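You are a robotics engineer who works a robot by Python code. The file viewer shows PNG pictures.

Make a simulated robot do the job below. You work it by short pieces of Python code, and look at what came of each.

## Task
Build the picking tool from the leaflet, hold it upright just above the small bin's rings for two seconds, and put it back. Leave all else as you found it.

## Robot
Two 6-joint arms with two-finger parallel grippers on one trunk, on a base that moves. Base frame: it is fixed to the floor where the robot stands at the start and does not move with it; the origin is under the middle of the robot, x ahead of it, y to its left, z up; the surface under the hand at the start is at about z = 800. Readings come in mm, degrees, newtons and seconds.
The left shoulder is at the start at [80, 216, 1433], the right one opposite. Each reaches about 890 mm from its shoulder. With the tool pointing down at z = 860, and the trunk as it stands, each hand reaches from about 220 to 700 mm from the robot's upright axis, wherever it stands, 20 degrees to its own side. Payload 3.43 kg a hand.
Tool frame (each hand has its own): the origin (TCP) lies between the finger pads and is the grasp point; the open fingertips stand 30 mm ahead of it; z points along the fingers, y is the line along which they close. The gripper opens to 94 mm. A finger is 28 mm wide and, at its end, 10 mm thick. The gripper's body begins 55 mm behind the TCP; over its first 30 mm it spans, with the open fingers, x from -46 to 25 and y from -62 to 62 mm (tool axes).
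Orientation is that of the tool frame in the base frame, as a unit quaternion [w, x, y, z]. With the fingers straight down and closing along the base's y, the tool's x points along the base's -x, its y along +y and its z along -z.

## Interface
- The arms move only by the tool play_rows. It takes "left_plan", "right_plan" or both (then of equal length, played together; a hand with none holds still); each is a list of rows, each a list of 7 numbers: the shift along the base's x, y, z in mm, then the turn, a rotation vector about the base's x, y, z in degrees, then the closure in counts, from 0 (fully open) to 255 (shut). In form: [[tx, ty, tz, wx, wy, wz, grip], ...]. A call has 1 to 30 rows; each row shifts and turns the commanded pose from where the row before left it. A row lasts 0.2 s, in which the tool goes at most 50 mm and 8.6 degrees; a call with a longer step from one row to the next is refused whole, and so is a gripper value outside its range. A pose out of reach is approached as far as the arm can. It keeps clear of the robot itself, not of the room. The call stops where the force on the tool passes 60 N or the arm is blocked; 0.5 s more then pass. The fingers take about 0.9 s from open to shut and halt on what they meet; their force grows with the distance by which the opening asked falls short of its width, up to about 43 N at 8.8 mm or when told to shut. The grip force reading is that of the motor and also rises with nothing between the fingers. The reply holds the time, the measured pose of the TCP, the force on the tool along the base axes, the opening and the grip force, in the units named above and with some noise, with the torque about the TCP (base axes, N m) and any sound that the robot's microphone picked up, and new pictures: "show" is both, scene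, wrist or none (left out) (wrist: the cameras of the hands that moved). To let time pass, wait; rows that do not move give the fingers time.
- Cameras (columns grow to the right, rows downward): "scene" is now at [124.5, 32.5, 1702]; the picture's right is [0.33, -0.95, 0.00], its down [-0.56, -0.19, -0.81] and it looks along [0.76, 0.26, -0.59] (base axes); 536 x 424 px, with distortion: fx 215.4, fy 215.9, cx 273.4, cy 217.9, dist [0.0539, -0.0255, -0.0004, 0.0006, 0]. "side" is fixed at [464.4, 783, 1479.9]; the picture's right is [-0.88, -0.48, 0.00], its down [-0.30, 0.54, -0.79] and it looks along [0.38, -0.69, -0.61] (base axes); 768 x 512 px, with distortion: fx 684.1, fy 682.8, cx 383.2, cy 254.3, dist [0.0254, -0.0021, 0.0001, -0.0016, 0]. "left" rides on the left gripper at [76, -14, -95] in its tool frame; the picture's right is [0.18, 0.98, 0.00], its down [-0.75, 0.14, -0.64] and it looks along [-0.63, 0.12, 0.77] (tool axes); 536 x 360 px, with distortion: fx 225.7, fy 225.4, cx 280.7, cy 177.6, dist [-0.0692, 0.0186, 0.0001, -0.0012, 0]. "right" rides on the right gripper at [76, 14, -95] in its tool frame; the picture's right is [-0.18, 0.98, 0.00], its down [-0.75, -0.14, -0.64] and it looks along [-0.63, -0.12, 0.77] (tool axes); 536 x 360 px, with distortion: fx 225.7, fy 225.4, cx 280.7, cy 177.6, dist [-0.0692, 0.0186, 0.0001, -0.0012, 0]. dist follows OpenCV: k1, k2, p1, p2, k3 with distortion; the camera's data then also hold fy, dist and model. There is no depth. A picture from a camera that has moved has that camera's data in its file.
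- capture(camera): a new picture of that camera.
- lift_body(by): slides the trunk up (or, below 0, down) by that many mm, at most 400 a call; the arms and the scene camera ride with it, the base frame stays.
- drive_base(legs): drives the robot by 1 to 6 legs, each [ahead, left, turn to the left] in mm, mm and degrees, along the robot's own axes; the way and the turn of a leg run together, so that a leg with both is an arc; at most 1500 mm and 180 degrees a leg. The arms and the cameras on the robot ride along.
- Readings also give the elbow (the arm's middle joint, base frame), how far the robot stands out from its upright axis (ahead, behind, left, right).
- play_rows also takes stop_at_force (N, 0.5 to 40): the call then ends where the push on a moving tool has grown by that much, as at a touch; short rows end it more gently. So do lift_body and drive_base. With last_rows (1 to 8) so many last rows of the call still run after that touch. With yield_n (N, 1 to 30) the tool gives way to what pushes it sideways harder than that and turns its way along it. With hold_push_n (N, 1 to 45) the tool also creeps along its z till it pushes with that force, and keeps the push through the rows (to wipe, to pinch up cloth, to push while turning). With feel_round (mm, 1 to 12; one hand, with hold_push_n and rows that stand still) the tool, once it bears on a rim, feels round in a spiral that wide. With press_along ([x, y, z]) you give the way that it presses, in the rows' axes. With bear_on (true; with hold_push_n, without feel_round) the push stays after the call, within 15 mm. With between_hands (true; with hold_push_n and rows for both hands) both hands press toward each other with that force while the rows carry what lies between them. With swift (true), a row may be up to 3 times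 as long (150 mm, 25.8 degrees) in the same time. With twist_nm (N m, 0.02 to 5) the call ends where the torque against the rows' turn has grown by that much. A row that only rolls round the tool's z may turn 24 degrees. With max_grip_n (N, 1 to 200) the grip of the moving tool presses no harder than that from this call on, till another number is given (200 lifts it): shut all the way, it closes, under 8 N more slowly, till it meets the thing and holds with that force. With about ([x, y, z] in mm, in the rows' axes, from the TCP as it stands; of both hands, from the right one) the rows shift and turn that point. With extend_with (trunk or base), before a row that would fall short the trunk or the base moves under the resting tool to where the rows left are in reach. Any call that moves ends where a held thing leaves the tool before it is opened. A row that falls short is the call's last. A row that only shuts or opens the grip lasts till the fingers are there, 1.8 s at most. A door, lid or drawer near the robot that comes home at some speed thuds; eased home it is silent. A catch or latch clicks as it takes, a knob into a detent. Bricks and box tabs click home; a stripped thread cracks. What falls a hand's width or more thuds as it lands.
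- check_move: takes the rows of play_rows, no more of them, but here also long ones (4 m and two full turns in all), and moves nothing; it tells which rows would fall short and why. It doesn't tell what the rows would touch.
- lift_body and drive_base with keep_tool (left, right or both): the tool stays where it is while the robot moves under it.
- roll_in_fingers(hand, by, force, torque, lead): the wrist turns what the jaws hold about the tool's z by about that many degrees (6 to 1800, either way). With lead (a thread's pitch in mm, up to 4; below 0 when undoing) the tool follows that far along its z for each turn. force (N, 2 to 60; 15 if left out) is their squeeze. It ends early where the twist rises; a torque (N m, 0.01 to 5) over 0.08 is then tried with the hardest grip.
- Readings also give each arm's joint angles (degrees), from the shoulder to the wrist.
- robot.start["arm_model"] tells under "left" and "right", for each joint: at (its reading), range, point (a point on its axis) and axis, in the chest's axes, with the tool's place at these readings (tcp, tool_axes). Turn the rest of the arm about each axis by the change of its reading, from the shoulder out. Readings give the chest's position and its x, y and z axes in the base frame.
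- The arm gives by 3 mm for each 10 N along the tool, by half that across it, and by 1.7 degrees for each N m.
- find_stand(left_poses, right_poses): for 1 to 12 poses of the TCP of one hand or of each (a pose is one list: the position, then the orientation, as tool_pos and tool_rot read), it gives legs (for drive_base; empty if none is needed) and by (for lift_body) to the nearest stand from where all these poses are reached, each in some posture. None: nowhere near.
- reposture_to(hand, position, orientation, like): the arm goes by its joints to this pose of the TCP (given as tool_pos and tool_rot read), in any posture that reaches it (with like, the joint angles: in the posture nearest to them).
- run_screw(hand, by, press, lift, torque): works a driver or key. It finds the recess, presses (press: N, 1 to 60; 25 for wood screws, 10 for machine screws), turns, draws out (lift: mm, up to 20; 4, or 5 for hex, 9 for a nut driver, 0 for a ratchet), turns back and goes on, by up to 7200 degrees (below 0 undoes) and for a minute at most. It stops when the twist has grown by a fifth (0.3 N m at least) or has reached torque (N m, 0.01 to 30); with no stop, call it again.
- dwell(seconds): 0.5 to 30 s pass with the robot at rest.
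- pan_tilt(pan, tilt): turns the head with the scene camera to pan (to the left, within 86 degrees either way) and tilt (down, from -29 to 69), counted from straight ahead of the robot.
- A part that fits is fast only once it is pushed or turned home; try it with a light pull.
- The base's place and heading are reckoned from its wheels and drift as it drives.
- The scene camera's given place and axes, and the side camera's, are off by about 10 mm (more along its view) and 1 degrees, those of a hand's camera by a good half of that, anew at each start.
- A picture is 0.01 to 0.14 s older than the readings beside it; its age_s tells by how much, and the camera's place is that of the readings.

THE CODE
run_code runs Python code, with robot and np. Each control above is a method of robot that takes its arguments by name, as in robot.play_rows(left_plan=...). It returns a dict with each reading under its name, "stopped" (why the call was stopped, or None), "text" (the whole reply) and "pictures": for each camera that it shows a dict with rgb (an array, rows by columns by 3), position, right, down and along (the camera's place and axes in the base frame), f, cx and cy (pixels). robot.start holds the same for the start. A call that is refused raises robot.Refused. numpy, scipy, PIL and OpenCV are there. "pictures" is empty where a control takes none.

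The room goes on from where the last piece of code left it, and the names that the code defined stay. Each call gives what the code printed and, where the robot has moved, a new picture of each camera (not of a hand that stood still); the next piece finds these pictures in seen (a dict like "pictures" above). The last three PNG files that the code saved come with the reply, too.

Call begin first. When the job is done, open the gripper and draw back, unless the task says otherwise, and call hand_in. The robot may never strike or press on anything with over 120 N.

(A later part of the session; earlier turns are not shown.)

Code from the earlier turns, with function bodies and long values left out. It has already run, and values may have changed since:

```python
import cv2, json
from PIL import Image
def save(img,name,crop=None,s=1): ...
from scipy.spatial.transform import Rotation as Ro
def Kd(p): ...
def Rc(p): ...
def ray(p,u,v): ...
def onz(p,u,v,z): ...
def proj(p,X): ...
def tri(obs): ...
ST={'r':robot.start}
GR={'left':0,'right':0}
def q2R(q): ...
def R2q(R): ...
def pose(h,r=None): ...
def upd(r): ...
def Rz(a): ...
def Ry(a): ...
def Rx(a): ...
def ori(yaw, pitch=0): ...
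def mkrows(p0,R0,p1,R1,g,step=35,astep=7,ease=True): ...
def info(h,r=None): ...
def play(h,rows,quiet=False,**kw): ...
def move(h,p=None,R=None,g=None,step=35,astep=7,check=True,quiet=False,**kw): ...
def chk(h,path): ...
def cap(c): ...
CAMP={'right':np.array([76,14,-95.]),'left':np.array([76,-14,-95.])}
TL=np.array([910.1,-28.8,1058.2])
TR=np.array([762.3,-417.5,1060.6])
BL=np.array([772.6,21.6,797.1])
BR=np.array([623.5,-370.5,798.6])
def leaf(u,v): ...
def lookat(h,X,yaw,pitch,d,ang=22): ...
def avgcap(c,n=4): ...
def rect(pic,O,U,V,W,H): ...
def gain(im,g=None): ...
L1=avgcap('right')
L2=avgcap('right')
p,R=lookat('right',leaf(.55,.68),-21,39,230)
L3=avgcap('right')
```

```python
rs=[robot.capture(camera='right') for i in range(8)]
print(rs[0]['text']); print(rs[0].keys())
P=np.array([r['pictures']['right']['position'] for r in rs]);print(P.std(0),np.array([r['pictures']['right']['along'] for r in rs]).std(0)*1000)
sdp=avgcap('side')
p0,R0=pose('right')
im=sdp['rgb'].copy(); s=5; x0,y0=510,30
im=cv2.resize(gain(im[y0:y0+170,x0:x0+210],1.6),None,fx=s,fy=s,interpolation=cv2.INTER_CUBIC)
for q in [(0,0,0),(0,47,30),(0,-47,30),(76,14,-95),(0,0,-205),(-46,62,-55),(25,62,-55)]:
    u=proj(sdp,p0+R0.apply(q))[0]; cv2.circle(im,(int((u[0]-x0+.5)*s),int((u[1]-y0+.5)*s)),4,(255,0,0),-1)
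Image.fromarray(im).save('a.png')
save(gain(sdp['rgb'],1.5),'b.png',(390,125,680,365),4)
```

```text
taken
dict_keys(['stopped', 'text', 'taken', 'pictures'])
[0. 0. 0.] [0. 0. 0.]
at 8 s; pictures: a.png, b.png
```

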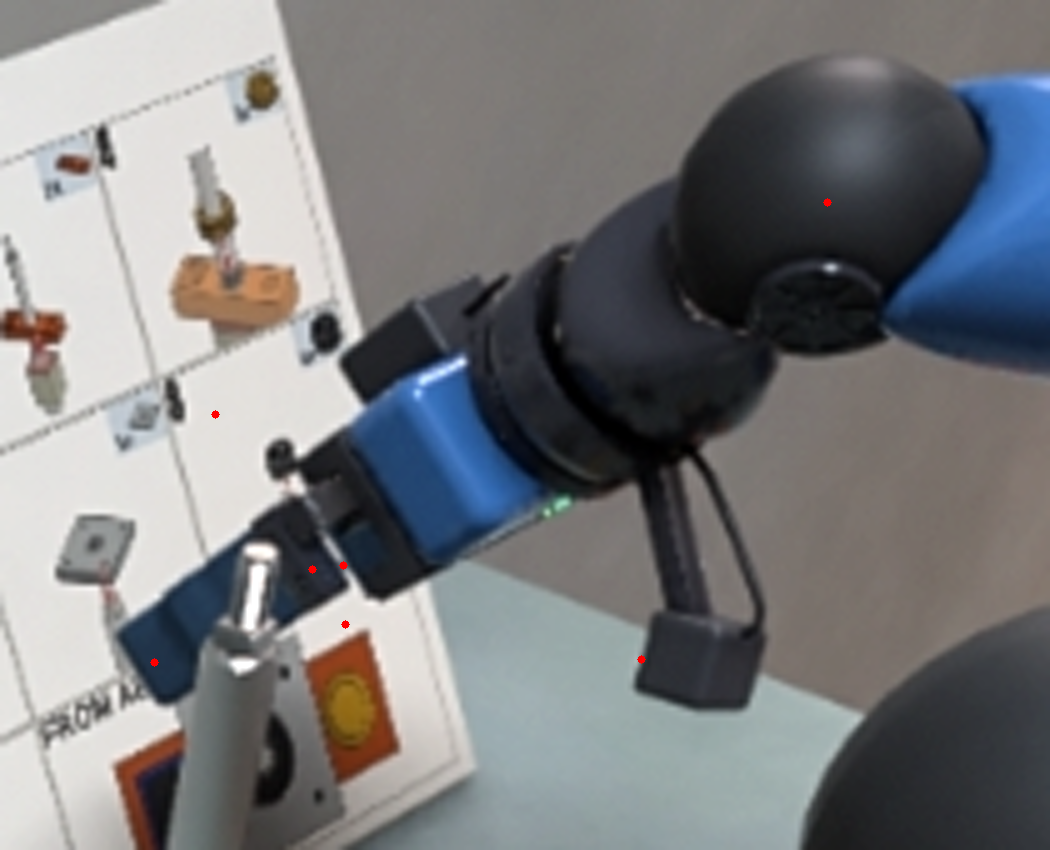

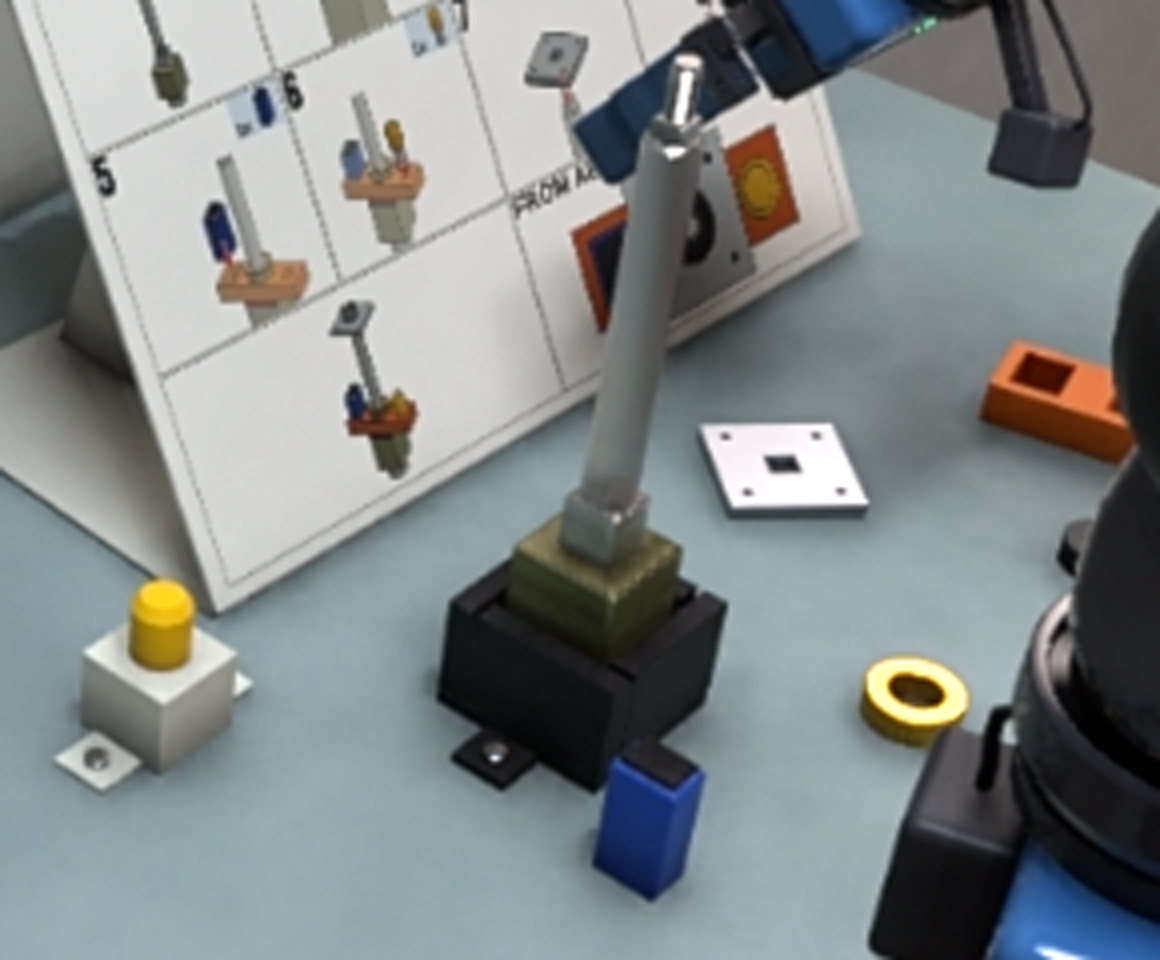

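```python
def boxpts(x,y,z,s=10):
    g=[np.linspace(a,b,max(2,int(np.ceil((b-a)/s))+1)) for a,b in (x,y,z)]
    return np.stack(np.meshgrid(*g),-1).reshape(-1,3)
def handpts(h,w=94):
    c=CAMP[h]
    f=[boxpts((-14,14),(w/2,w/2+10),(10,30),5),boxpts((-14,14),(w/2,w/2+16),(-55,10),7)]
    f+= [a*[1,-1,1] for a in f]
    body=[boxpts((-46,25),(-62,62),(-85,-55)),boxpts((-58,45),(-55,55),(-150,-85)),boxpts((-50,50),(-50,50),(-255,-150),20)]
    ax=np.array([-0.63,-0.12*np.sign(c[1]),0.77])
    sph=boxpts((-28,28),(-28,28),(-28,28),7); sph=sph[np.linalg.norm(sph,axis=1)<29]
    return {'fing':np.vstack(f),'body':np.vstack(body),'cam':c-ax*17+sph}
SH=np.array([631.,4.])
def dbox(P,c,yaw,half):
    q=np.abs(Rz(-yaw).apply(P-np.array(c)))-np.array(half)
    return np.linalg.norm(np.maximum(q,0),axis=1)+np.minimum(q.max(1),0)
def clear(h,p,R,w=94):
    out={}
    for k,P in handpts(h,w).items():
        P=R.apply(P)+p
        U=(TR-TL);V=(BL-TL);a=np.clip((P-TL)@U/(U@U),0,1);b=np.clip((P-TL)@V/(V@V),0,1)
        d={'leaf':np.linalg.norm(P-(TL+a[:,None]*U+b[:,None]*V),axis=1).min(),'table':P[:,2].min()-800,
           'shaft':np.hypot(np.maximum(np.linalg.norm(P[:,:2]-SH,axis=1)-11,0),np.maximum(P[:,2]-1062,0)).min(),
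           'holder':dbox(P,[*SH,835],-18,[42,42,40]).min(),'bin':dbox(P,[965,348,850],-16,[158,103,57]).min()}
        for a,b in d.items():
            if b<out.get(a,(1e9,))[0]: out[a]=(round(float(b)),k)
    return out
def pathclear(h,p1,R1,p0=None,R0=None,w=94):
    if p0 is None: p0,R0=pose(h)
    wv=(R1*R0.inv()).as_rotvec();out={}
    for t in np.linspace(0,1,15):
        for a,b in clear(h,p0+(np.array(p1)-p0)*t,Ro.from_rotvec(wv*t)*R0,w).items():
            if b[0]<out.get(a,(1e9,))[0]: out[a]=b
    return out
def reach(h,p1,R1):
    p0,R0=pose(h)
    r=robot.check_move(**{h+'_plan':[[*map(float,np.array(p1)-p0),*map(float,(R1*R0.inv()).as_rotvec(degrees=True)),GR[h]]]})
    return 'every row is in reach' in r['text'],r['text']
def safemove(h,p,R,margin=30,**kw):
    c=pathclear(h,p,R)
    if min(v[0] for v in c.values())<margin: print('SKIP clearance',c); return False
    ok,t=reach(h,p,R)
    if not ok: print('SKIP',t[:150]); return False
    move(h,p,R,**kw); return True
def lookat2(h,X,yaw,pitch,roll,d,ang=20):
    p,R=lookat(h,X,yaw,pitch,d,ang)
    v=np.array(X)-(p+R.apply(CAMP[h]));v/=np.linalg.norm(v);Q=Ro.from_rotvec(v*np.radians(roll))
    return np.array(X)+Q.apply(p-np.array(X)),Q*R
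def shot(h,n=3):
    r=upd(robot.dwell(seconds=0.5)); q=avgcap(h,n); q['tp'],q['tR']=pose(h,r); q['hand']=h; q['J']=r[h+'_joint angles']; return q
CAL={'right':[],'left':[]}
for i in range(3):
    q=shot('right',1); print(q['tp'],q['position'],q['along'].tolist(),q['tR'].inv().apply(q['position']-q['tp']))
CAL['right'].append(shot('right'))
for u,v,yaw,pit,roll,d in [(.7,.6,-21,39,0,240),(.7,.6,-21,39,40,240),(.7,.6,-21,39,-40,240),(.7,.6,-21,15,0,250),(.7,.6,-21,65,0,230),(.7,.6,15,45,0,240),(.75,.6,-45,45,0,240),(.7,.5,-21,45,0,330)]:
    p,R=lookat2('right',leaf(u,v),yaw,pit,roll,d)
    if safemove('right',p,R): CAL['right'].append(shot('right'))
print(len(CAL['right']))
```

```text
[ 660.7 -178.7  966.9] [ 556.5 -123.1  992.6] [0.8657, -0.4594, -0.1987] [ 75.1  14.4 -93.6]
[ 660.8 -178.7  967. ] [ 556.5 -123.1  992.7] [0.8657, -0.4593, -0.1987] [ 75.2  14.3 -93.7]
[ 660.7 -178.7  967. ] [ 556.5 -123.1  992.7] [0.8657, -0.4593, -0.1986] [ 75.1  14.4 -93.6]
right t 11.1 p [ 639.7 -242.6  998.5] z [0.586, -0.226, -0.779] y [0.359, 0.933, -0.001] F [0.0, -0.4, 0.5] T [0.0, -0.01, 0.01] w 93.9 gf 0.1 J [-2.4, 13.4, 0.0, 83.4, -16.6, -61.3, 26.7]  
right t 13.7 p [ 627.4 -260.6  990.6] z [0.733, -0.063, -0.677] y [0.567, 0.606, 0.558] F [0.6, -0.8, -0.8] T [-0.01, 0.02, 0.01] w 93.9 gf 0.0 J [4.5, 6.8, 0.0, 86.7, -0.4, -46.2, 49.9]  
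right t 17.3 p [ 652.8 -214.4  995.3] z [0.508, -0.447, -0.737] y [-0.048, 0.839, -0.542] F [0.0, -0.4, -0.8] T [0.01, -0.02, 0.01] w 93.9 gf 0.1 J [-11.2, 20.0, 0.0, 71.6, -35.9, -67.0, 6.4]  
right t 20.1 p [ 682.1 -254.  1035. ] z [0.241, -0.089, -0.966] y [0.36, 0.933, 0.004] F [-0.3, 0.3, -0.4] T [0.0, -0.02, 0.0] w 93.9 gf 0.1 J [2.1, 33.8, 0.0, 64.9, -4.7, -84.5, 19.0]  
right t 23.0 p [ 619.  -229.9  950.8] z [0.849, -0.326, -0.416] y [0.359, 0.933, 0.001] F [-0.6, 0.2, 0.4] T [-0.02, -0.03, -0.04] w 93.9 gf 0.1 J [-8.2, 5.0, 0.0, 71.9, -63.0, -29.8, 72.7]  
right t 25.4 p [ 630.9 -297.3  990.6] z [0.679, 0.187, -0.71] y [-0.261, 0.965, 0.004] F [0.3, -0.2, 0.6] T [-0.05, 0.0, -0.01] w 93.9 gf 0.1 J [16.4, 11.6, 0.0, 81.8, 26.6, -56.3, -39.1]  
right t 28.6 p [ 648.9 -224.7  992.6] z [0.497, -0.503, -0.707] y [0.71, 0.704, -0.002] F [0.1, 0.2, 0.5] T [-0.01, -0.02, 0.01] w 93.9 gf 0.0 J [-11.4, 20.1, 0.0, 69.7, -40.0, -67.0, 65.1]  
right t 30.7 p [ 574.6 -206.2 1054.6] z [0.655, -0.252, -0.712] y [0.356, 0.934, -0.003] F [0.7, -0.6, 0.2] T [0.01, 0.0, -0.01] w 93.9 gf 0.1 J [-9.7, 2.0, 0.0, 105.2, -22.7, -68.4, 31.5]  
9
at 31 s; pictures: scene, right, side
```

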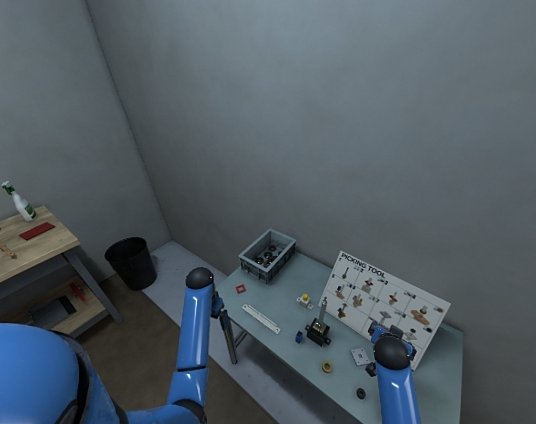

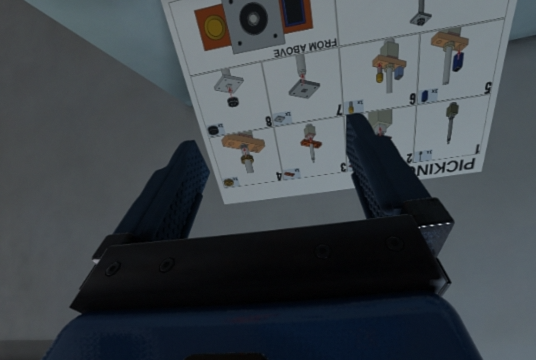

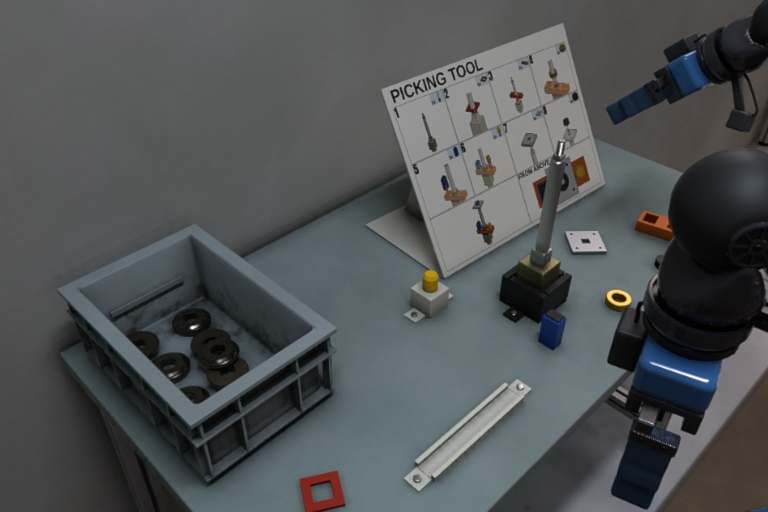

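```python
from scipy.optimize import least_squares
for q in CAL['right']:
    print(q['tR'].inv().apply(q['position']-q['tp']), np.round((q['tR'].inv()*Ro.from_matrix(Rc(q).T)).as_rotvec(degrees=True),2).tolist())
COR={'right':np.zeros(6),'left':np.zeros(6),'side':np.zeros(6),'scene':np.zeros(6)}
def corr(q,c=None):
    c=COR[q['hand']] if c is None else c
    M=Ro.from_matrix(Rc(q).T); M2=(M*Ro.from_rotvec(np.radians(c[3:6]))).as_matrix()
    o=dict(q); o['position']=q['position']+M.apply(c[:3]); o['right'],o['down'],o['along']=M2.T
    return o
MASK={}
m=np.ones((360,536),np.uint8)
cv2.fillPoly(m,[np.array([(0,360),(30,320),(65,290),(90,232),(150,165),(180,135),(200,135),(215,170),(200,232),(355,212),(342,170),(340,108),(368,108),(402,140),(435,195),(460,215),(455,290),(500,360)])],0)
MASK['right']=m
m=np.ones((360,536),np.uint8)
cv2.fillPoly(m,[np.array([(0,360),(50,305),(40,265),(62,215),(100,190),(140,135),(180,107),(205,107),(205,165),(180,222),(355,240),(338,170),(355,135),(378,137),(410,175),(440,235),(465,255),(490,325),(510,360)])],0)
MASK['left']=m
def rect2(pic,O,U,V,W,H):
    uu,vv=np.meshgrid(np.linspace(0,1,W),np.linspace(0,1,H))
    X=np.array(O)+uu[...,None]*np.array(U)+vv[...,None]*np.array(V)
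    m=proj(pic,X.reshape(-1,3)).reshape(H,W,2).astype(np.float32)
    g=cv2.cvtColor(pic['rgb'],cv2.COLOR_RGB2GRAY).astype(np.float32)
    mk=MASK.get(pic['hand'],np.ones(g.shape,np.uint8)).copy(); mk[:3]=0;mk[-3:]=0;mk[:,:3]=0;mk[:,-3:]=0
    return cv2.remap(g,m[...,0],m[...,1],cv2.INTER_CUBIC),cv2.remap(mk,m[...,0],m[...,1],cv2.INTER_NEAREST),m
def tracks(views,O,U,V,sr=16):
    W,H=840,594;hs=22
    rs=[rect2(corr(q),O,U,V,W,H) for q in views]
    ims=[]
    for g,mk,m in rs:
        g=np.log(g.clip(0)+10); ims.append(cv2.GaussianBlur(g,(0,0),1.8)-cv2.GaussianBlur(g,(0,0),10))
    T=[];used=[]
    order=np.argsort([-r[1].sum() for r in rs])
    for ri in order:
        mk=cv2.erode(rs[ri][1],np.ones((2*hs+9,2*hs+9),np.uint8)); b=hs+sr+2; mk[:b]=0;mk[-b:]=0;mk[:,:b]=0;mk[:,-b:]=0
        for x,y in used: cv2.circle(mk,(x,y),28,0,-1)
        cs=cv2.goodFeaturesToTrack(ims[ri],150,0.2,28,mask=mk,blockSize=15)
        if cs is None: continue
        for x,y in cs[:,0].astype(int):
            t=ims[ri][y-hs:y+hs+1,x-hs:x+hs+1]
            if t.std()<0.05: continue
            used.append((int(x),int(y)));ob=[]
            for j in range(len(views)):
                w=ims[j][y-hs-sr:y+hs+sr+1,x-hs-sr:x+hs+sr+1]
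                c=cv2.matchTemplate(w,t,cv2.TM_CCOEFF_NORMED);_,mx,_,(a,b2)=cv2.minMaxLoc(c)
                if mx<0.9 or not(0<a<2*sr and 0<b2<2*sr): continue
                xx,yy=x+a-sr,y+b2-sr
                if not rs[j][1][yy-hs:yy+hs+1,xx-hs:xx+hs+1].all(): continue
                n=c[b2-1:b2+2,a-1:a+2];gv=np.array([n[1,2]-n[1,0],n[2,1]-n[0,1]])/2
                hxy=(n[2,2]+n[0,0]-n[0,2]-n[2,0])/4
                Hs=np.array([[n[1,2]+n[1,0]-2*n[1,1],hxy],[hxy,n[2,1]+n[0,1]-2*n[1,1]]]);dd=-np.linalg.solve(Hs,gv)
                if np.abs(dd).max()>1: continue
                px=[cv2.getRectSubPix(np.ascontiguousarray(rs[j][2][...,k]),(1,1),(float(xx+dd[0]),float(yy+dd[1])))[0,0] for k in (0,1)]
                ob.append((j,*px))
            if len(ob)>=3: T.append(ob)
    return T
def ba(views,T,hands,perview=False):
    nv=len(views)
    J=np.array([o[0] for t in T for o in t]);I=np.array([i for i,t in enumerate(T) for o in t])
    N=np.zeros((len(J),3));k=0
    for t in T:
        for j,u,v in t:
            o,r=ray(views[j],u,v); N[k]=Rc(views[j])@r;k+=1
    def f(x,ret=False):
        cs={h:x[6*i:6*i+6] for i,h in enumerate(hands)}
        cv=[corr(q,cs.get(q['hand'],COR[q['hand']])+(x[6*len(hands)+6*j:][:6] if perview else 0)) for j,q in enumerate(views)]
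        O=np.array([c['position'] for c in cv])[J];Rm=np.array([Rc(c) for c in cv])[J]
        D=np.einsum('nij,ni->nj',Rm,N);M=np.eye(3)-D[:,:,None]*D[:,None,:]
        A=np.zeros((len(T),3,3));b=np.zeros((len(T),3));np.add.at(A,I,M);np.add.at(b,I,np.einsum('nij,nj->ni',M,O))
        X=np.linalg.solve(A,b[...,None])[...,0]
        C=np.einsum('nij,nj->ni',Rm,X[I]-O);e=(C[:,:2]/C[:,2:]-N[:,:2]/N[:,2:])*225
        if ret: return X,e
        pr=x[:6*len(hands)]/np.tile([5,5,5,.7,.7,.7],len(hands))*.2
        pv=x[6*len(hands):]/np.tile([.5,.5,.5,.08,.08,.08],nv)*.2 if perview else []
        return np.r_[e.ravel(),pr,pv]
    x0=np.r_[np.concatenate([COR[h] for h in hands]),np.zeros(6*nv if perview else 0)]
    s=least_squares(f,x0,loss='soft_l1',f_scale=.3)
    X,e=f(s.x,True)
    print('rms',np.sqrt((e**2).mean()).round(3),'per view',[float(np.sqrt((e[J==j]**2).mean()).round(2)) for j in range(nv)],np.bincount(J))
    return s.x,X
V=CAL['right'];T=tracks(V,TL,TR-TL,BL-TL);print(len(T))
x,X=ba(V,T,['right']);print(np.round(x,2).tolist())
x2,X=ba(V,T,['right'],True);print(np.round(x2.reshape(-1,6),2).tolist())
```

```text
[ 75.1  14.4 -93.6] [-29.1, -34.92, 95.96]
[ 75.4  13.3 -94.5] [-29.07, -34.77, 96.06]
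[ 75.8  15.1 -93.7] [-28.84, -34.85, 96.07]
[ 76.2  13.8 -94.8] [-29.13, -34.78, 96.19]
[ 78.6  14.3 -94.4] [-28.97, -34.88, 96.02]
[ 76.5  13.9 -93.9] [-28.79, -34.83, 95.94]
[ 76.   13.4 -95.9] [-28.99, -34.7, 96.13]
[ 76.4  15.1 -92.6] [-28.89, -34.74, 95.97]
[ 76.3  15.2 -93.6] [-29.28, -34.93, 96.08]
code9:32: RuntimeWarning: overflow encountered in scalar negative
  order=np.argsort([-r[1].sum() for r in rs])
60
rms 0.466 per view [0.2, 0.4, 0.27, 0.23, 0.89, 0.34, 0.71, 0.36, 0.17] [31 46 34 33 46 48 33 32 52]
[9.15, 1.82, -2.2, 0.09, -0.77, 0.16]
rms 0.054 per view [0.05, 0.04, 0.05, 0.04, 0.07, 0.06, 0.06, 0.05, 0.05] [31 46 34 33 46 48 33 32 52]
[[5.83, 0.85, -1.69, -0.13, 0.02, -0.3], [-0.28, -0.17, -0.53, 0.06, -0.03, 0.01], [-0.13, -0.03, -0.16, -0.02, -0.03, -0.05], [0.19, 0.09, -0.0, -0.05, 0.09, -0.04], [-0.22, -0.42, 0.19, 0.06, 0.02, -0.07], [0.12, 1.3, 1.21, 0.0, -0.04, 0.01], [0.45, 0.06, 0.35, -0.04, -0.02, 0.04], [0.38, -0.87, 0.24, 0.0, 0.03, 0.05], [0.07, 0.8, -0.68, -0.02, 0.03, 0.04], [-0.59, -0.21, -0.31, 0.01, -0.03, 0.0]]
at 31 s; pictures: none, as the robot has not moved
```

```python
MNT={'right':(np.array([76,14,-95.]),Ro.from_rotvec([-29.02,-34.82,96.05],degrees=True))}
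def viatool(q):
    t,M=MNT[q['hand']];o=dict(q);o['position']=q['tp']+q['tR'].apply(t);o['right'],o['down'],o['along']=(q['tR']*M).as_matrix().T;return o
V2=[viatool(q) for q in V]
x,X=ba(V2,T,['right']);print(np.round(x,2).tolist())
x2,X=ba(V2,T,['right'],True);print(np.round(x2.reshape(-1,6),2).tolist())
for q in V: print(q['tp']+q['tR'].apply([76,14,-95])-q['position'],q['J'])
print(ST['r']['text'])
```

```text
rms 0.52 per view [0.27, 0.88, 0.26, 0.33, 0.64, 0.36, 0.32, 0.74, 0.34] [31 46 34 33 46 48 33 32 52]
[3.89, -1.57, -2.41, -0.36, 0.65, -0.42]
rms 0.044 per view [0.05, 0.04, 0.04, 0.04, 0.05, 0.05, 0.05, 0.03, 0.05] [31 46 34 33 46 48 33 32 52]
[[6.02, -0.89, -2.35, -0.2, 0.18, -0.37], [0.0, 0.24, 0.42, -0.03, -0.0, -0.03], [-0.84, 0.75, 0.03, -0.05, 0.0, -0.01], [0.04, -0.26, 0.39, 0.02, 0.02, -0.05], [0.2, 0.38, -0.11, -0.01, -0.0, 0.08], [-0.19, -0.48, -0.11, 0.03, -0.11, -0.07], [-0.02, -0.08, 0.07, 0.03, -0.1, -0.06], [0.11, 0.13, -0.49, 0.01, 0.08, 0.03], [0.3, -0.55, -0.03, 0.06, 0.03, 0.01], [0.19, -0.06, -0.19, -0.07, 0.05, 0.14]]
[-1.6  0.2  0.5] [-10.2, 18.8, 0.0, 69.8, -23.2, -56.3, 38.6]
[-0.5  0.9  0. ] [-2.5, 13.4, 0.0, 83.3, -16.7, -61.3, 26.8]
[-1.6 -0.5  0.2] [4.5, 6.8, 0.0, 86.7, -0.5, -46.2, 49.8]
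[0.  0.3 0.1] [-11.2, 20.0, 0.0, 71.6, -35.8, -67.0, 6.5]
[ 2.1 -1.1  1.2] [2.1, 33.9, 0.0, 64.8, -4.7, -84.4, 19.0]
[-0.7  0.4  0.9] [-8.2, 5.0, 0.0, 71.9, -62.9, -29.9, 72.7]
[ 0.5  0.7 -0.7] [16.3, 11.6, 0.0, 81.8, 26.5, -56.3, -38.9]
[-1.7  0.2  2. ] [-11.4, 20.2, 0.0, 69.6, -39.9, -66.9, 65.1]
[-1.1 -0.8  1.2] [-9.7, 1.9, 0.0, 105.3, -22.7, -68.3, 31.5]
time_s: 31.2
left_tool_pos: [445.4, 380.5, 1043.5]
left_tool_rot: [0.0, 0.0, 1.0, 0.0]
left_wrist_force: [-0.7, -0.6, -0.6]
left_mean force: [-0.1, 0.06, 0.13]
left_ft_torque: [0.0, 0.04, -0.05]
left_grip_width: 93.9
left_gripper_force: 0.0
left_joint angles: [24.3, 9.5, 0.0, 104.8, 0.0, -114.3, -24.3]
left_elbow: [163.8, 256.8, 1150.6]
right_tool_pos: [573.3, -206.3, 1055.1]
right_tool_rot: [0.373, 0.167, 0.91, -0.07]
right_wrist_force: [0.4, -0.3, 0.4]
right_mean force: [0.0, 0.0, -0.09]
right_ft_torque: [-0.02, 0.0, 0.02]
right_grip_width: 93.9
right_gripper_force: 0.1
right_joint angles: [-9.7, 1.9, 0.0, 105.3, -22.7, -68.3, 31.5]
right_elbow: [126.7, -205.8, 1140.3]
trunk travel left (down, up): [-835.0, 5.0]
robot x, y, heading: [3.0, 0.1, 0.1]
stands out: [622.0, 332.0, 443.0, 304.0]
chest position: [0.9, -0.6, 1502.9]
chest axes: [[1.0, 0.0, -0.0001], [0.0, 1.0, 0.0], [0.0001, 0.0, 1.0]]
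head pan, tilt: [19.0, 36.3]
at 31 s; pictures: none, as the robot has not moved
```

```python
AM=robot.start['arm_model']
def fk(h,J,chest=(0.5,0,1502.9)):
    m=AM[h];p=np.array(m['tcp'],float);R=Ro.from_matrix(np.array(m['tool_axes']).T)
    for i in range(6,-1,-1):
        a=np.array(m['axis'][i],float)
        if np.linalg.norm(a)<.5: continue
        Q=Ro.from_rotvec(a/np.linalg.norm(a)*np.radians(J[i]-m['at'][i]));c=np.array(m['point'][i]);p=c+Q.apply(p-c);R=Q*R
    return p+np.array(chest),R
for q in V:
    p,R=fk('right',q['J']); print(q['tp']-p,q['position']-R.apply([76,14,-95])-p,np.round((q['tR']*R.inv()).as_rotvec(degrees=True),2).tolist())
CMD={h:pose(h) for h in ('left','right')}
LOG=[]
def play(h,rows,quiet=False,**kw):
    for i in range(0,len(rows),30):
        r=upd(robot.play_rows(**{h+'_plan':rows[i:i+30]},**kw))
        p,R=CMD[h]
        for w in rows[i:i+30]: p=p+np.array(w[:3]);R=Ro.from_rotvec(w[3:6],degrees=True)*R
        CMD[h]=(p,R)
        if r['stopped'] or any(k in kw for k in('yield_n','hold_push_n','feel_round','about')) or np.linalg.norm(p-pose(h)[0])>6:
            CMD[h]=pose(h); print('(cmd resync)')
        LOG.append((h,CMD[h],pose(h),r[h+'_joint angles']))
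        if r['stopped']: break
    if not quiet: info(h)
    return r
def move(h,p=None,R=None,g=None,step=35,astep=7,quiet=False,**kw):
    p0,R0=CMD[h]
    if g is not None: GR[h]=g
    rows=mkrows(p0,R0,p0 if p is None else p,R0 if R is None else R,GR[h],step,astep)
    return play(h,rows,quiet=quiet,**kw)
def shot(h,n=3):
    r=upd(robot.dwell(seconds=0.5)); q=avgcap(h,n); q['tp'],q['tR']=pose(h,r); q['hand']=h; q['J']=r[h+'_joint angles'];q['cp'],q['cR']=CMD[h];q['chest']=r['chest position'];q['w']=r[h+'_grip_width']; return q
V3=[shot('right')]
for u,v,yaw,pit,roll,d in [(.7,.65,-21,39,0,210),(.7,.6,-21,30,55,240),(.7,.6,-21,45,-55,240),(.7,.6,-21,5,0,250),(.7,.6,10,20,-20,250),(.7,.6,-21,70,0,230),(.65,.6,20,50,20,240),(.8,.6,-50,40,0,240),(.7,.5,-21,45,0,300)]:
    p,R=lookat2('right',leaf(u,v),yaw,pit,roll,d)
    if safemove('right',p,R,quiet=True): V3.append(shot('right'))
for q in V3:
    p,R=fk('right',q['J']); print(q['tp']-q['cp'],q['position']-q['cR'].apply([76,14,-95])-q['cp'],p-q['cp'],np.round((q['tR']*q['cR'].inv()).as_rotvec(degrees=True),2).tolist(),np.round((R*q['cR'].inv()).as_rotvec(degrees=True),2).tolist(),q['chest'])
```

```text
[-0.6  0.7 -0.7] [ 1.   0.5 -1.1] [0.01, 0.04, 0.01]
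[ 0.5  0.6 -1.4] [ 1.  -0.2 -1.3] [0.01, 0.01, -0.08]
[-0.5 -0.4 -0.4] [ 1.3  0.2 -0.5] [0.08, -0.03, -0.15]
[ 0.3  0.4 -1.1] [ 0.2  0.2 -1.5] [-0.2, -0.06, -0.04]
[ 0.4  0.3 -1.3] [-1.8  1.2 -2.5] [0.02, 0.02, 0.09]
[-0.7 -0.1 -0.7] [ 0.  -0.5 -1.8] [-0.04, -0.06, 0.04]
[ 0.6  0.3 -1.1] [ 0.1 -0.1 -0.7] [-0.11, -0.11, -0.19]
[-1.  -0.4 -0.6] [ 0.8 -0.5 -2.8] [-0.12, -0.01, -0.07]
[-0.1 -0.3 -0.1] [ 1.1  0.6 -1. ] [-0.06, 0.24, -0.0]
[ 0.2  0.  -0.1] [ 1.2  0.8 -1.2] [0.1 0.3 0.1] [0.0, 0.0, 0.0] [0.06, -0.24, 0.0] [1.1, -0.6, 1502.9]
[1.6 0.1 1.3] [ 1.9 -0.1 -0.2] [1.2 0.2 0.5] [0.16, -0.26, 0.04] [0.21, -0.28, 0.03] [1.2, -0.7, 1502.9]
[ 2.8  1.3 -1.7] [ 3.   1.9 -1.5] [ 1.3  1.1 -1. ] [-0.2, -0.21, -0.18] [-0.12, -0.21, -0.28] [1.1, -0.7, 1502.9]
[ 1.4  0.7 -1.1] [ 3.2 -0.  -1.7] [ 2.2  0.5 -0.2] [0.33, -0.25, -0.02] [0.37, -0.25, -0.01] [1.1, -0.6, 1502.9]
[-0.3 -0.2 -2.5] [ 1.1 -0.4 -1.4] [ 0.4 -0.1 -0.9] [0.3, -0.3, -0.21] [0.18, -0.25, -0.23] [1.2, -0.7, 1502.9]
[ 0.7 -1.  -2. ] [ 1.  -1.6 -2.4] [ 1.6 -1.  -0.7] [0.17, -0.05, 0.01] [0.25, -0.02, 0.06] [1.1, -0.7, 1502.9]
[ 1.5 -0.3 -3.2] [ 3.9  0.2 -4.1] [ 1.7 -0.8 -2.8] [0.16, -0.16, 0.04] [0.07, -0.04, -0.12] [1.1, -0.7, 1502.9]
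[ 0.4  1.8 -1.3] [ 0.4  0.2 -2.8] [1.4 1.  0.5] [-0.04, -0.57, -0.08] [-0.07, -0.58, -0.1] [1.2, -0.7, 1502.9]
[ 2.3 -1.9 -0.8] [ 0.7 -1.6 -3. ] [ 1.  -1.2 -1.4] [-0.22, -0.41, 0.26] [-0.25, -0.38, 0.28] [1.1, -0.6, 1502.9]
[-0.  -2.1 -2.2] [ 0.5 -3.7 -4.6] [-0.5 -2.6 -2.6] [0.1, -0.38, 0.11] [0.08, -0.32, 0.08] [1.0, -0.6, 1502.9]
at 59 s; pictures: scene, right, side
```

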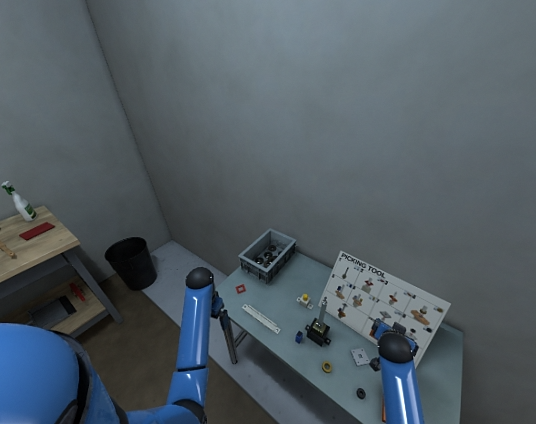

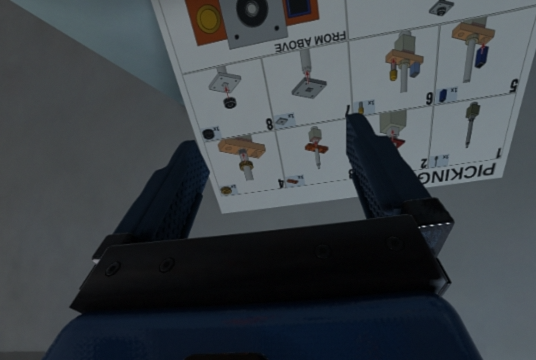

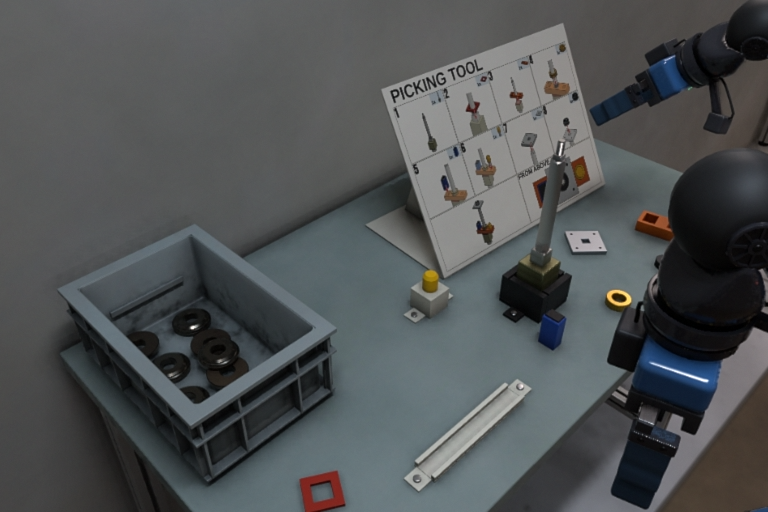

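```python
CH=np.array([0.5,0,1502.2])
def best(h,tp,tR,J,wt=.25):
    p,R=fk(h,J,CH); return p+(tp-p)*wt, Ro.from_rotvec((tR*R.inv()).as_rotvec()*wt*.6)*R
def via(q,wt=.25,wc=0):
    t,M=MNT[q['hand']];p,R=best(q['hand'],q['tp'],q['tR'],q['J'],wt)
    o=dict(q);o['bp'],o['bR']=p,R;o['position']=(p+R.apply(t))*(1-wc)+wc*q['position'];o['right'],o['down'],o['along']=(R*M).as_matrix().T;return o
VA=V+V3
COR['right']=np.array([5,-.5,-2,-.2,.2,-.35])
T=tracks([via(q) for q in VA],TL,TR-TL,BL-TL);print(len(T))
for wt,wc in((0,0),(.25,0),(.25,.15),(.5,0),(1,0)):
    x,X=ba([via(q,wt,wc) for q in VA],T,['right']);print(wt,wc,np.round(x,2).tolist())
x2,X=ba([via(q) for q in VA],T,['right'],True);print(np.round(x2.reshape(-1,6),2))
print(np.round(x2[:6],2).tolist())
```

```text
80
rms 0.434 per view [0.34, 0.43, 0.34, 0.35, 0.56, 0.58, 0.29, 0.64, 0.12, 0.11, 0.33, 0.23, 0.25, 0.27, 0.23, 0.73, 0.91, 0.16, 0.23] [41 49 34 37 52 52 40 28 57 57 38 30 35 51 35 50 43 23 54]
0 0 [6.04, -0.5, 0.08, -0.07, 0.15, -0.29]
rms 0.394 per view [0.29, 0.54, 0.39, 0.28, 0.56, 0.47, 0.17, 0.59, 0.14, 0.11, 0.16, 0.27, 0.25, 0.36, 0.18, 0.71, 0.66, 0.18, 0.12] [41 49 34 37 52 52 40 28 57 57 38 30 35 51 35 50 43 23 54]
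0.25 0 [5.39, -0.47, -0.25, -0.1, 0.29, -0.37]
rms 0.343 per view [0.27, 0.47, 0.33, 0.27, 0.31, 0.42, 0.17, 0.5, 0.11, 0.08, 0.17, 0.32, 0.33, 0.27, 0.15, 0.67, 0.55, 0.17, 0.2] [41 49 34 37 52 52 40 28 57 57 38 30 35 51 35 50 43 23 54]
0.25 0.15 [5.52, -0.4, -0.34, -0.12, 0.24, -0.35]
rms 0.411 per view [0.27, 0.66, 0.5, 0.23, 0.59, 0.37, 0.11, 0.63, 0.18, 0.14, 0.32, 0.38, 0.27, 0.46, 0.18, 0.7, 0.44, 0.39, 0.23] [41 49 34 37 52 52 40 28 57 57 38 30 35 51 35 50 43 23 54]
0.5 0 [4.71, -0.44, -0.5, -0.13, 0.45, -0.45]
rms 0.577 per view [0.27, 0.9, 0.78, 0.2, 0.68, 0.22, 0.32, 0.91, 0.29, 0.25, 0.9, 0.65, 0.35, 0.69, 0.32, 0.7, 0.33, 0.89, 0.59] [41 49 34 37 52 52 40 28 57 57 38 30 35 51 35 50 43 23 54]
1 0 [3.43, -0.07, -0.97, -0.13, 0.75, -0.62]
rms 0.05 per view [0.06, 0.04, 0.04, 0.05, 0.05, 0.06, 0.05, 0.04, 0.04, 0.04, 0.07, 0.05, 0.05, 0.04, 0.05, 0.05, 0.07, 0.04, 0.04] [41 49 34 37 52 52 40 28 57 57 38 30 35 51 35 50 43 23 54]
[[ 6.4 -0.4 -1.  -0.2  0.1 -0.4]
 [ 0.1  0.3 -0.2 -0.   0.  -0. ]
 [-0.2  0.5  0.2 -0.  -0.   0. ]
 [ 0.5  0.1  0.1 -0.  -0.   0.1]
 [-0.1  0.3  0.1 -0.  -0.  -0. ]
 [-0.  -0.3 -0.1  0.1 -0.  -0.1]
 [-0.4 -0.1 -0.1  0.  -0.  -0.1]
 [-0.2  0.  -0.1 -0.  -0.   0. ]
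 [-0.  -0.5 -0.2  0.   0.1 -0.1]
 [ 0.1  0.  -0.1 -0.   0.1  0. ]
 [ 0.1 -0.   0.  -0.   0.1  0. ]
 [-0.   0.1  0.2  0.  -0.   0. ]
 [-0.2  0.1 -0.2  0.   0.  -0. ]
 [-0.  -0.2 -0.   0.  -0.1 -0. ]
 [ 0.3  0.2  0.1 -0.  -0.   0.1]
 [ 0.2 -0.2  0.2  0.  -0.   0. ]
 [ 0.5  0.4  0.6 -0.1 -0.   0. ]
 [-0.3 -0.5 -0.4  0.  -0.1  0. ]
 [-0.2  0.  -0.1  0.  -0.1  0. ]
 [ 0.1 -0.1 -0.  -0.   0.   0. ]]
[6.42, -0.39, -0.98, -0.17, 0.06, -0.41]
at 59 s; pictures: none, as the robot has not moved
```

```python
COR['right']=x2[:6].copy(); LEAFX=X.copy()
c=X.mean(0);u_,s_,vt=np.linalg.svd(X-c);print(c,vt[2].round(3).tolist(),s_/np.sqrt(len(X)))
def view(h,n=3):
    return corr(via(shot(h,n),.25,.15 if h=='right' else 0))
SV={}
for name,X_,yaw,pit,d in [('pl1',[600,-170,803],-21,0,200),('pl2',[600,-170,803],25,10,190),('bar1',[483,-275,815],0,0,200),('bar2',[483,-275,815],-60,0,200),('blk1',[478,-172,810],-10,0,180),('yr1',[522,-60,810],-40,0,190)]:
    p,R=lookat2('right',X_,yaw,pit,0,d,22)
    if safemove('right',p,R,quiet=True): SV[name]=view('right')
print(SV.keys())
def sheet(ims,name,cols=2,s=1):
    ims=[cv2.resize(i,None,fx=s,fy=s,interpolation=cv2.INTER_CUBIC) for i in ims]
    while len(ims)%cols: ims.append(np.zeros_like(ims[0]))
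    Image.fromarray(np.vstack([np.hstack(ims[i:i+cols]) for i in range(0,len(ims),cols)])).save(name)
sheet([gain(v['rgb'][:240],1.4) for v in SV.values()],'a.png',2,1.5)
```

```text
[ 759.  -196.2  923.3] [0.81, -0.306, -0.5] [103.1  74.1   0.1]
SKIP clearance {'leaf': (180, 'fing'), 'table': (51, 'fing'), 'shaft': (47, 'body'), 'holder': (6, 'fing'), 'bin': (377, 'fing')}
dict_keys(['pl1', 'pl2', 'bar1', 'bar2', 'blk1'])
at 73 s; pictures: scene, right, side, a.png
```

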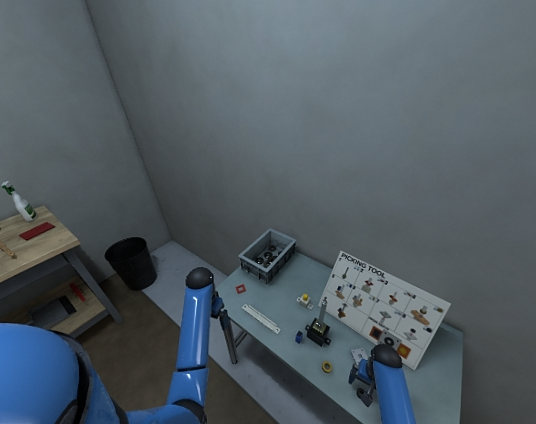

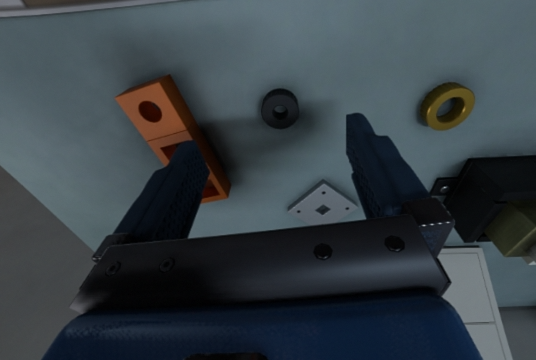

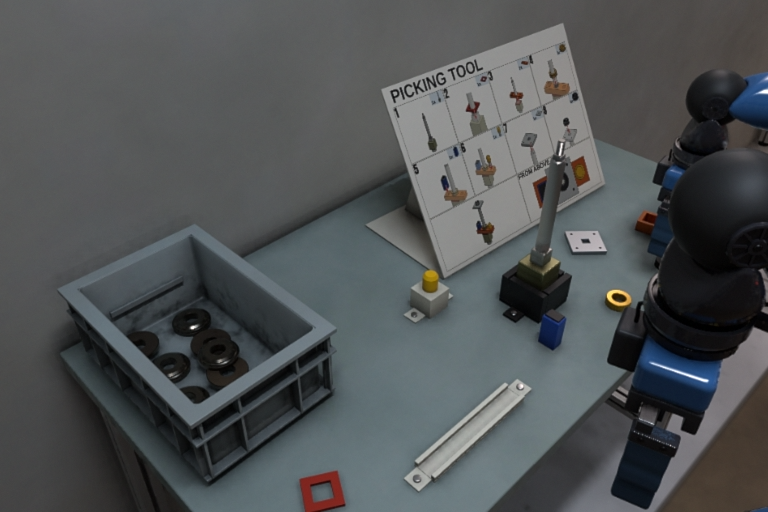

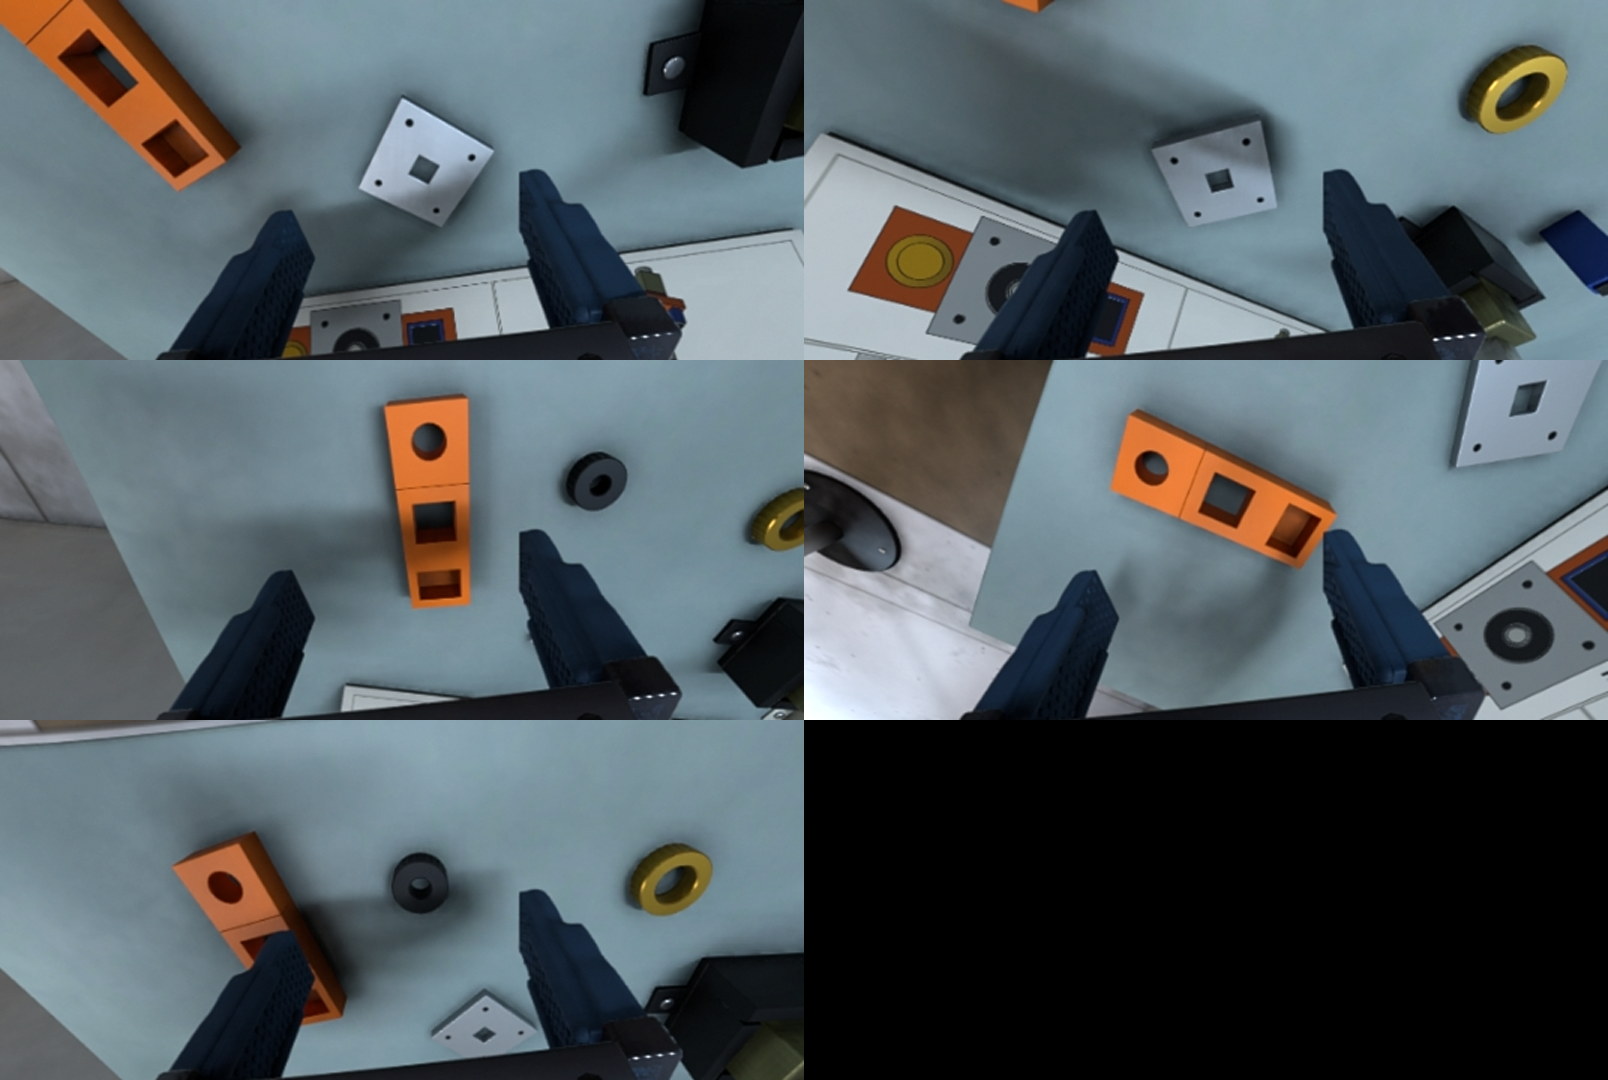

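```python
safemove('right',[480,-170,960],ori(0,10),quiet=True)
for name,X_,yaw,pit,d,ang in [('b1',[631,4,875],20,20,230,22),('b2',[631,4,875],60,20,220,22),('t1',[631,4,1040],60,45,200,25),('t2',[631,4,1040],20,45,200,25),('t3',[631,4,1040],-20,45,200,25),('b3',[631,4,875],-20,20,240,22)]:
    p,R=lookat2('right',X_,yaw,pit,0,d,ang)
    if safemove('right',p,R,margin=25): SV[name]=view('right')
print(SV.keys())
sheet([gain(SV[k]['rgb'][:240],1.4) for k in SV if k[0] in 'bt' and len(k)==2],'a.png',2,1.5)
```

```text
SKIP clearance {'leaf': (175, 'fing'), 'table': (125, 'fing'), 'shaft': (14, 'body'), 'holder': (77, 'fing'), 'bin': (317, 'fing')}
SKIP clearance {'leaf': (139, 'fing'), 'table': (125, 'fing'), 'shaft': (8, 'body'), 'holder': (68, 'fing'), 'bin': (351, 'fing')}
right t 77.2 p [ 595.9  -53.4 1094.7] z [0.355, 0.615, -0.704] y [-0.866, 0.499, -0.001] F [0.3, 0.0, 0.4] T [0.02, 0.01, 0.0] w 93.9 gf 0.0 J [-4.5, 15.6, 0.0, 94.6, 36.2, -82.3, -51.4]  
right t 79.5 p [ 568.9  -19.4 1093.1] z [0.666, 0.245, -0.705] y [-0.342, 0.94, 0.003] F [0.1, 0.8, 0.4] T [0.01, -0.01, 0.01] w 93.9 gf 0.1 J [-22.5, 6.0, 0.0, 107.3, -1.8, -68.1, 2.5]  
right t 81.9 p [ 570.6   27.7 1093.4] z [0.671, -0.241, -0.701] y [0.344, 0.939, 0.005] F [-0.1, 0.5, -0.1] T [0.01, 0.0, 0.02] w 93.9 gf 0.0 J [-39.6, 17.7, 0.0, 91.4, -38.0, -83.5, 55.4]  
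SKIP clearance {'leaf': (220, 'fing'), 'table': (157, 'fing'), 'shaft': (21, 'body'), 'holder': (84, 'fing'), 'bin': (282, 'fing')}
dict_keys(['pl1', 'pl2', 'bar1', 'bar2', 'blk1', 't1', 't2', 't3'])
at 82 s; pictures: scene, right, side, a.png
```

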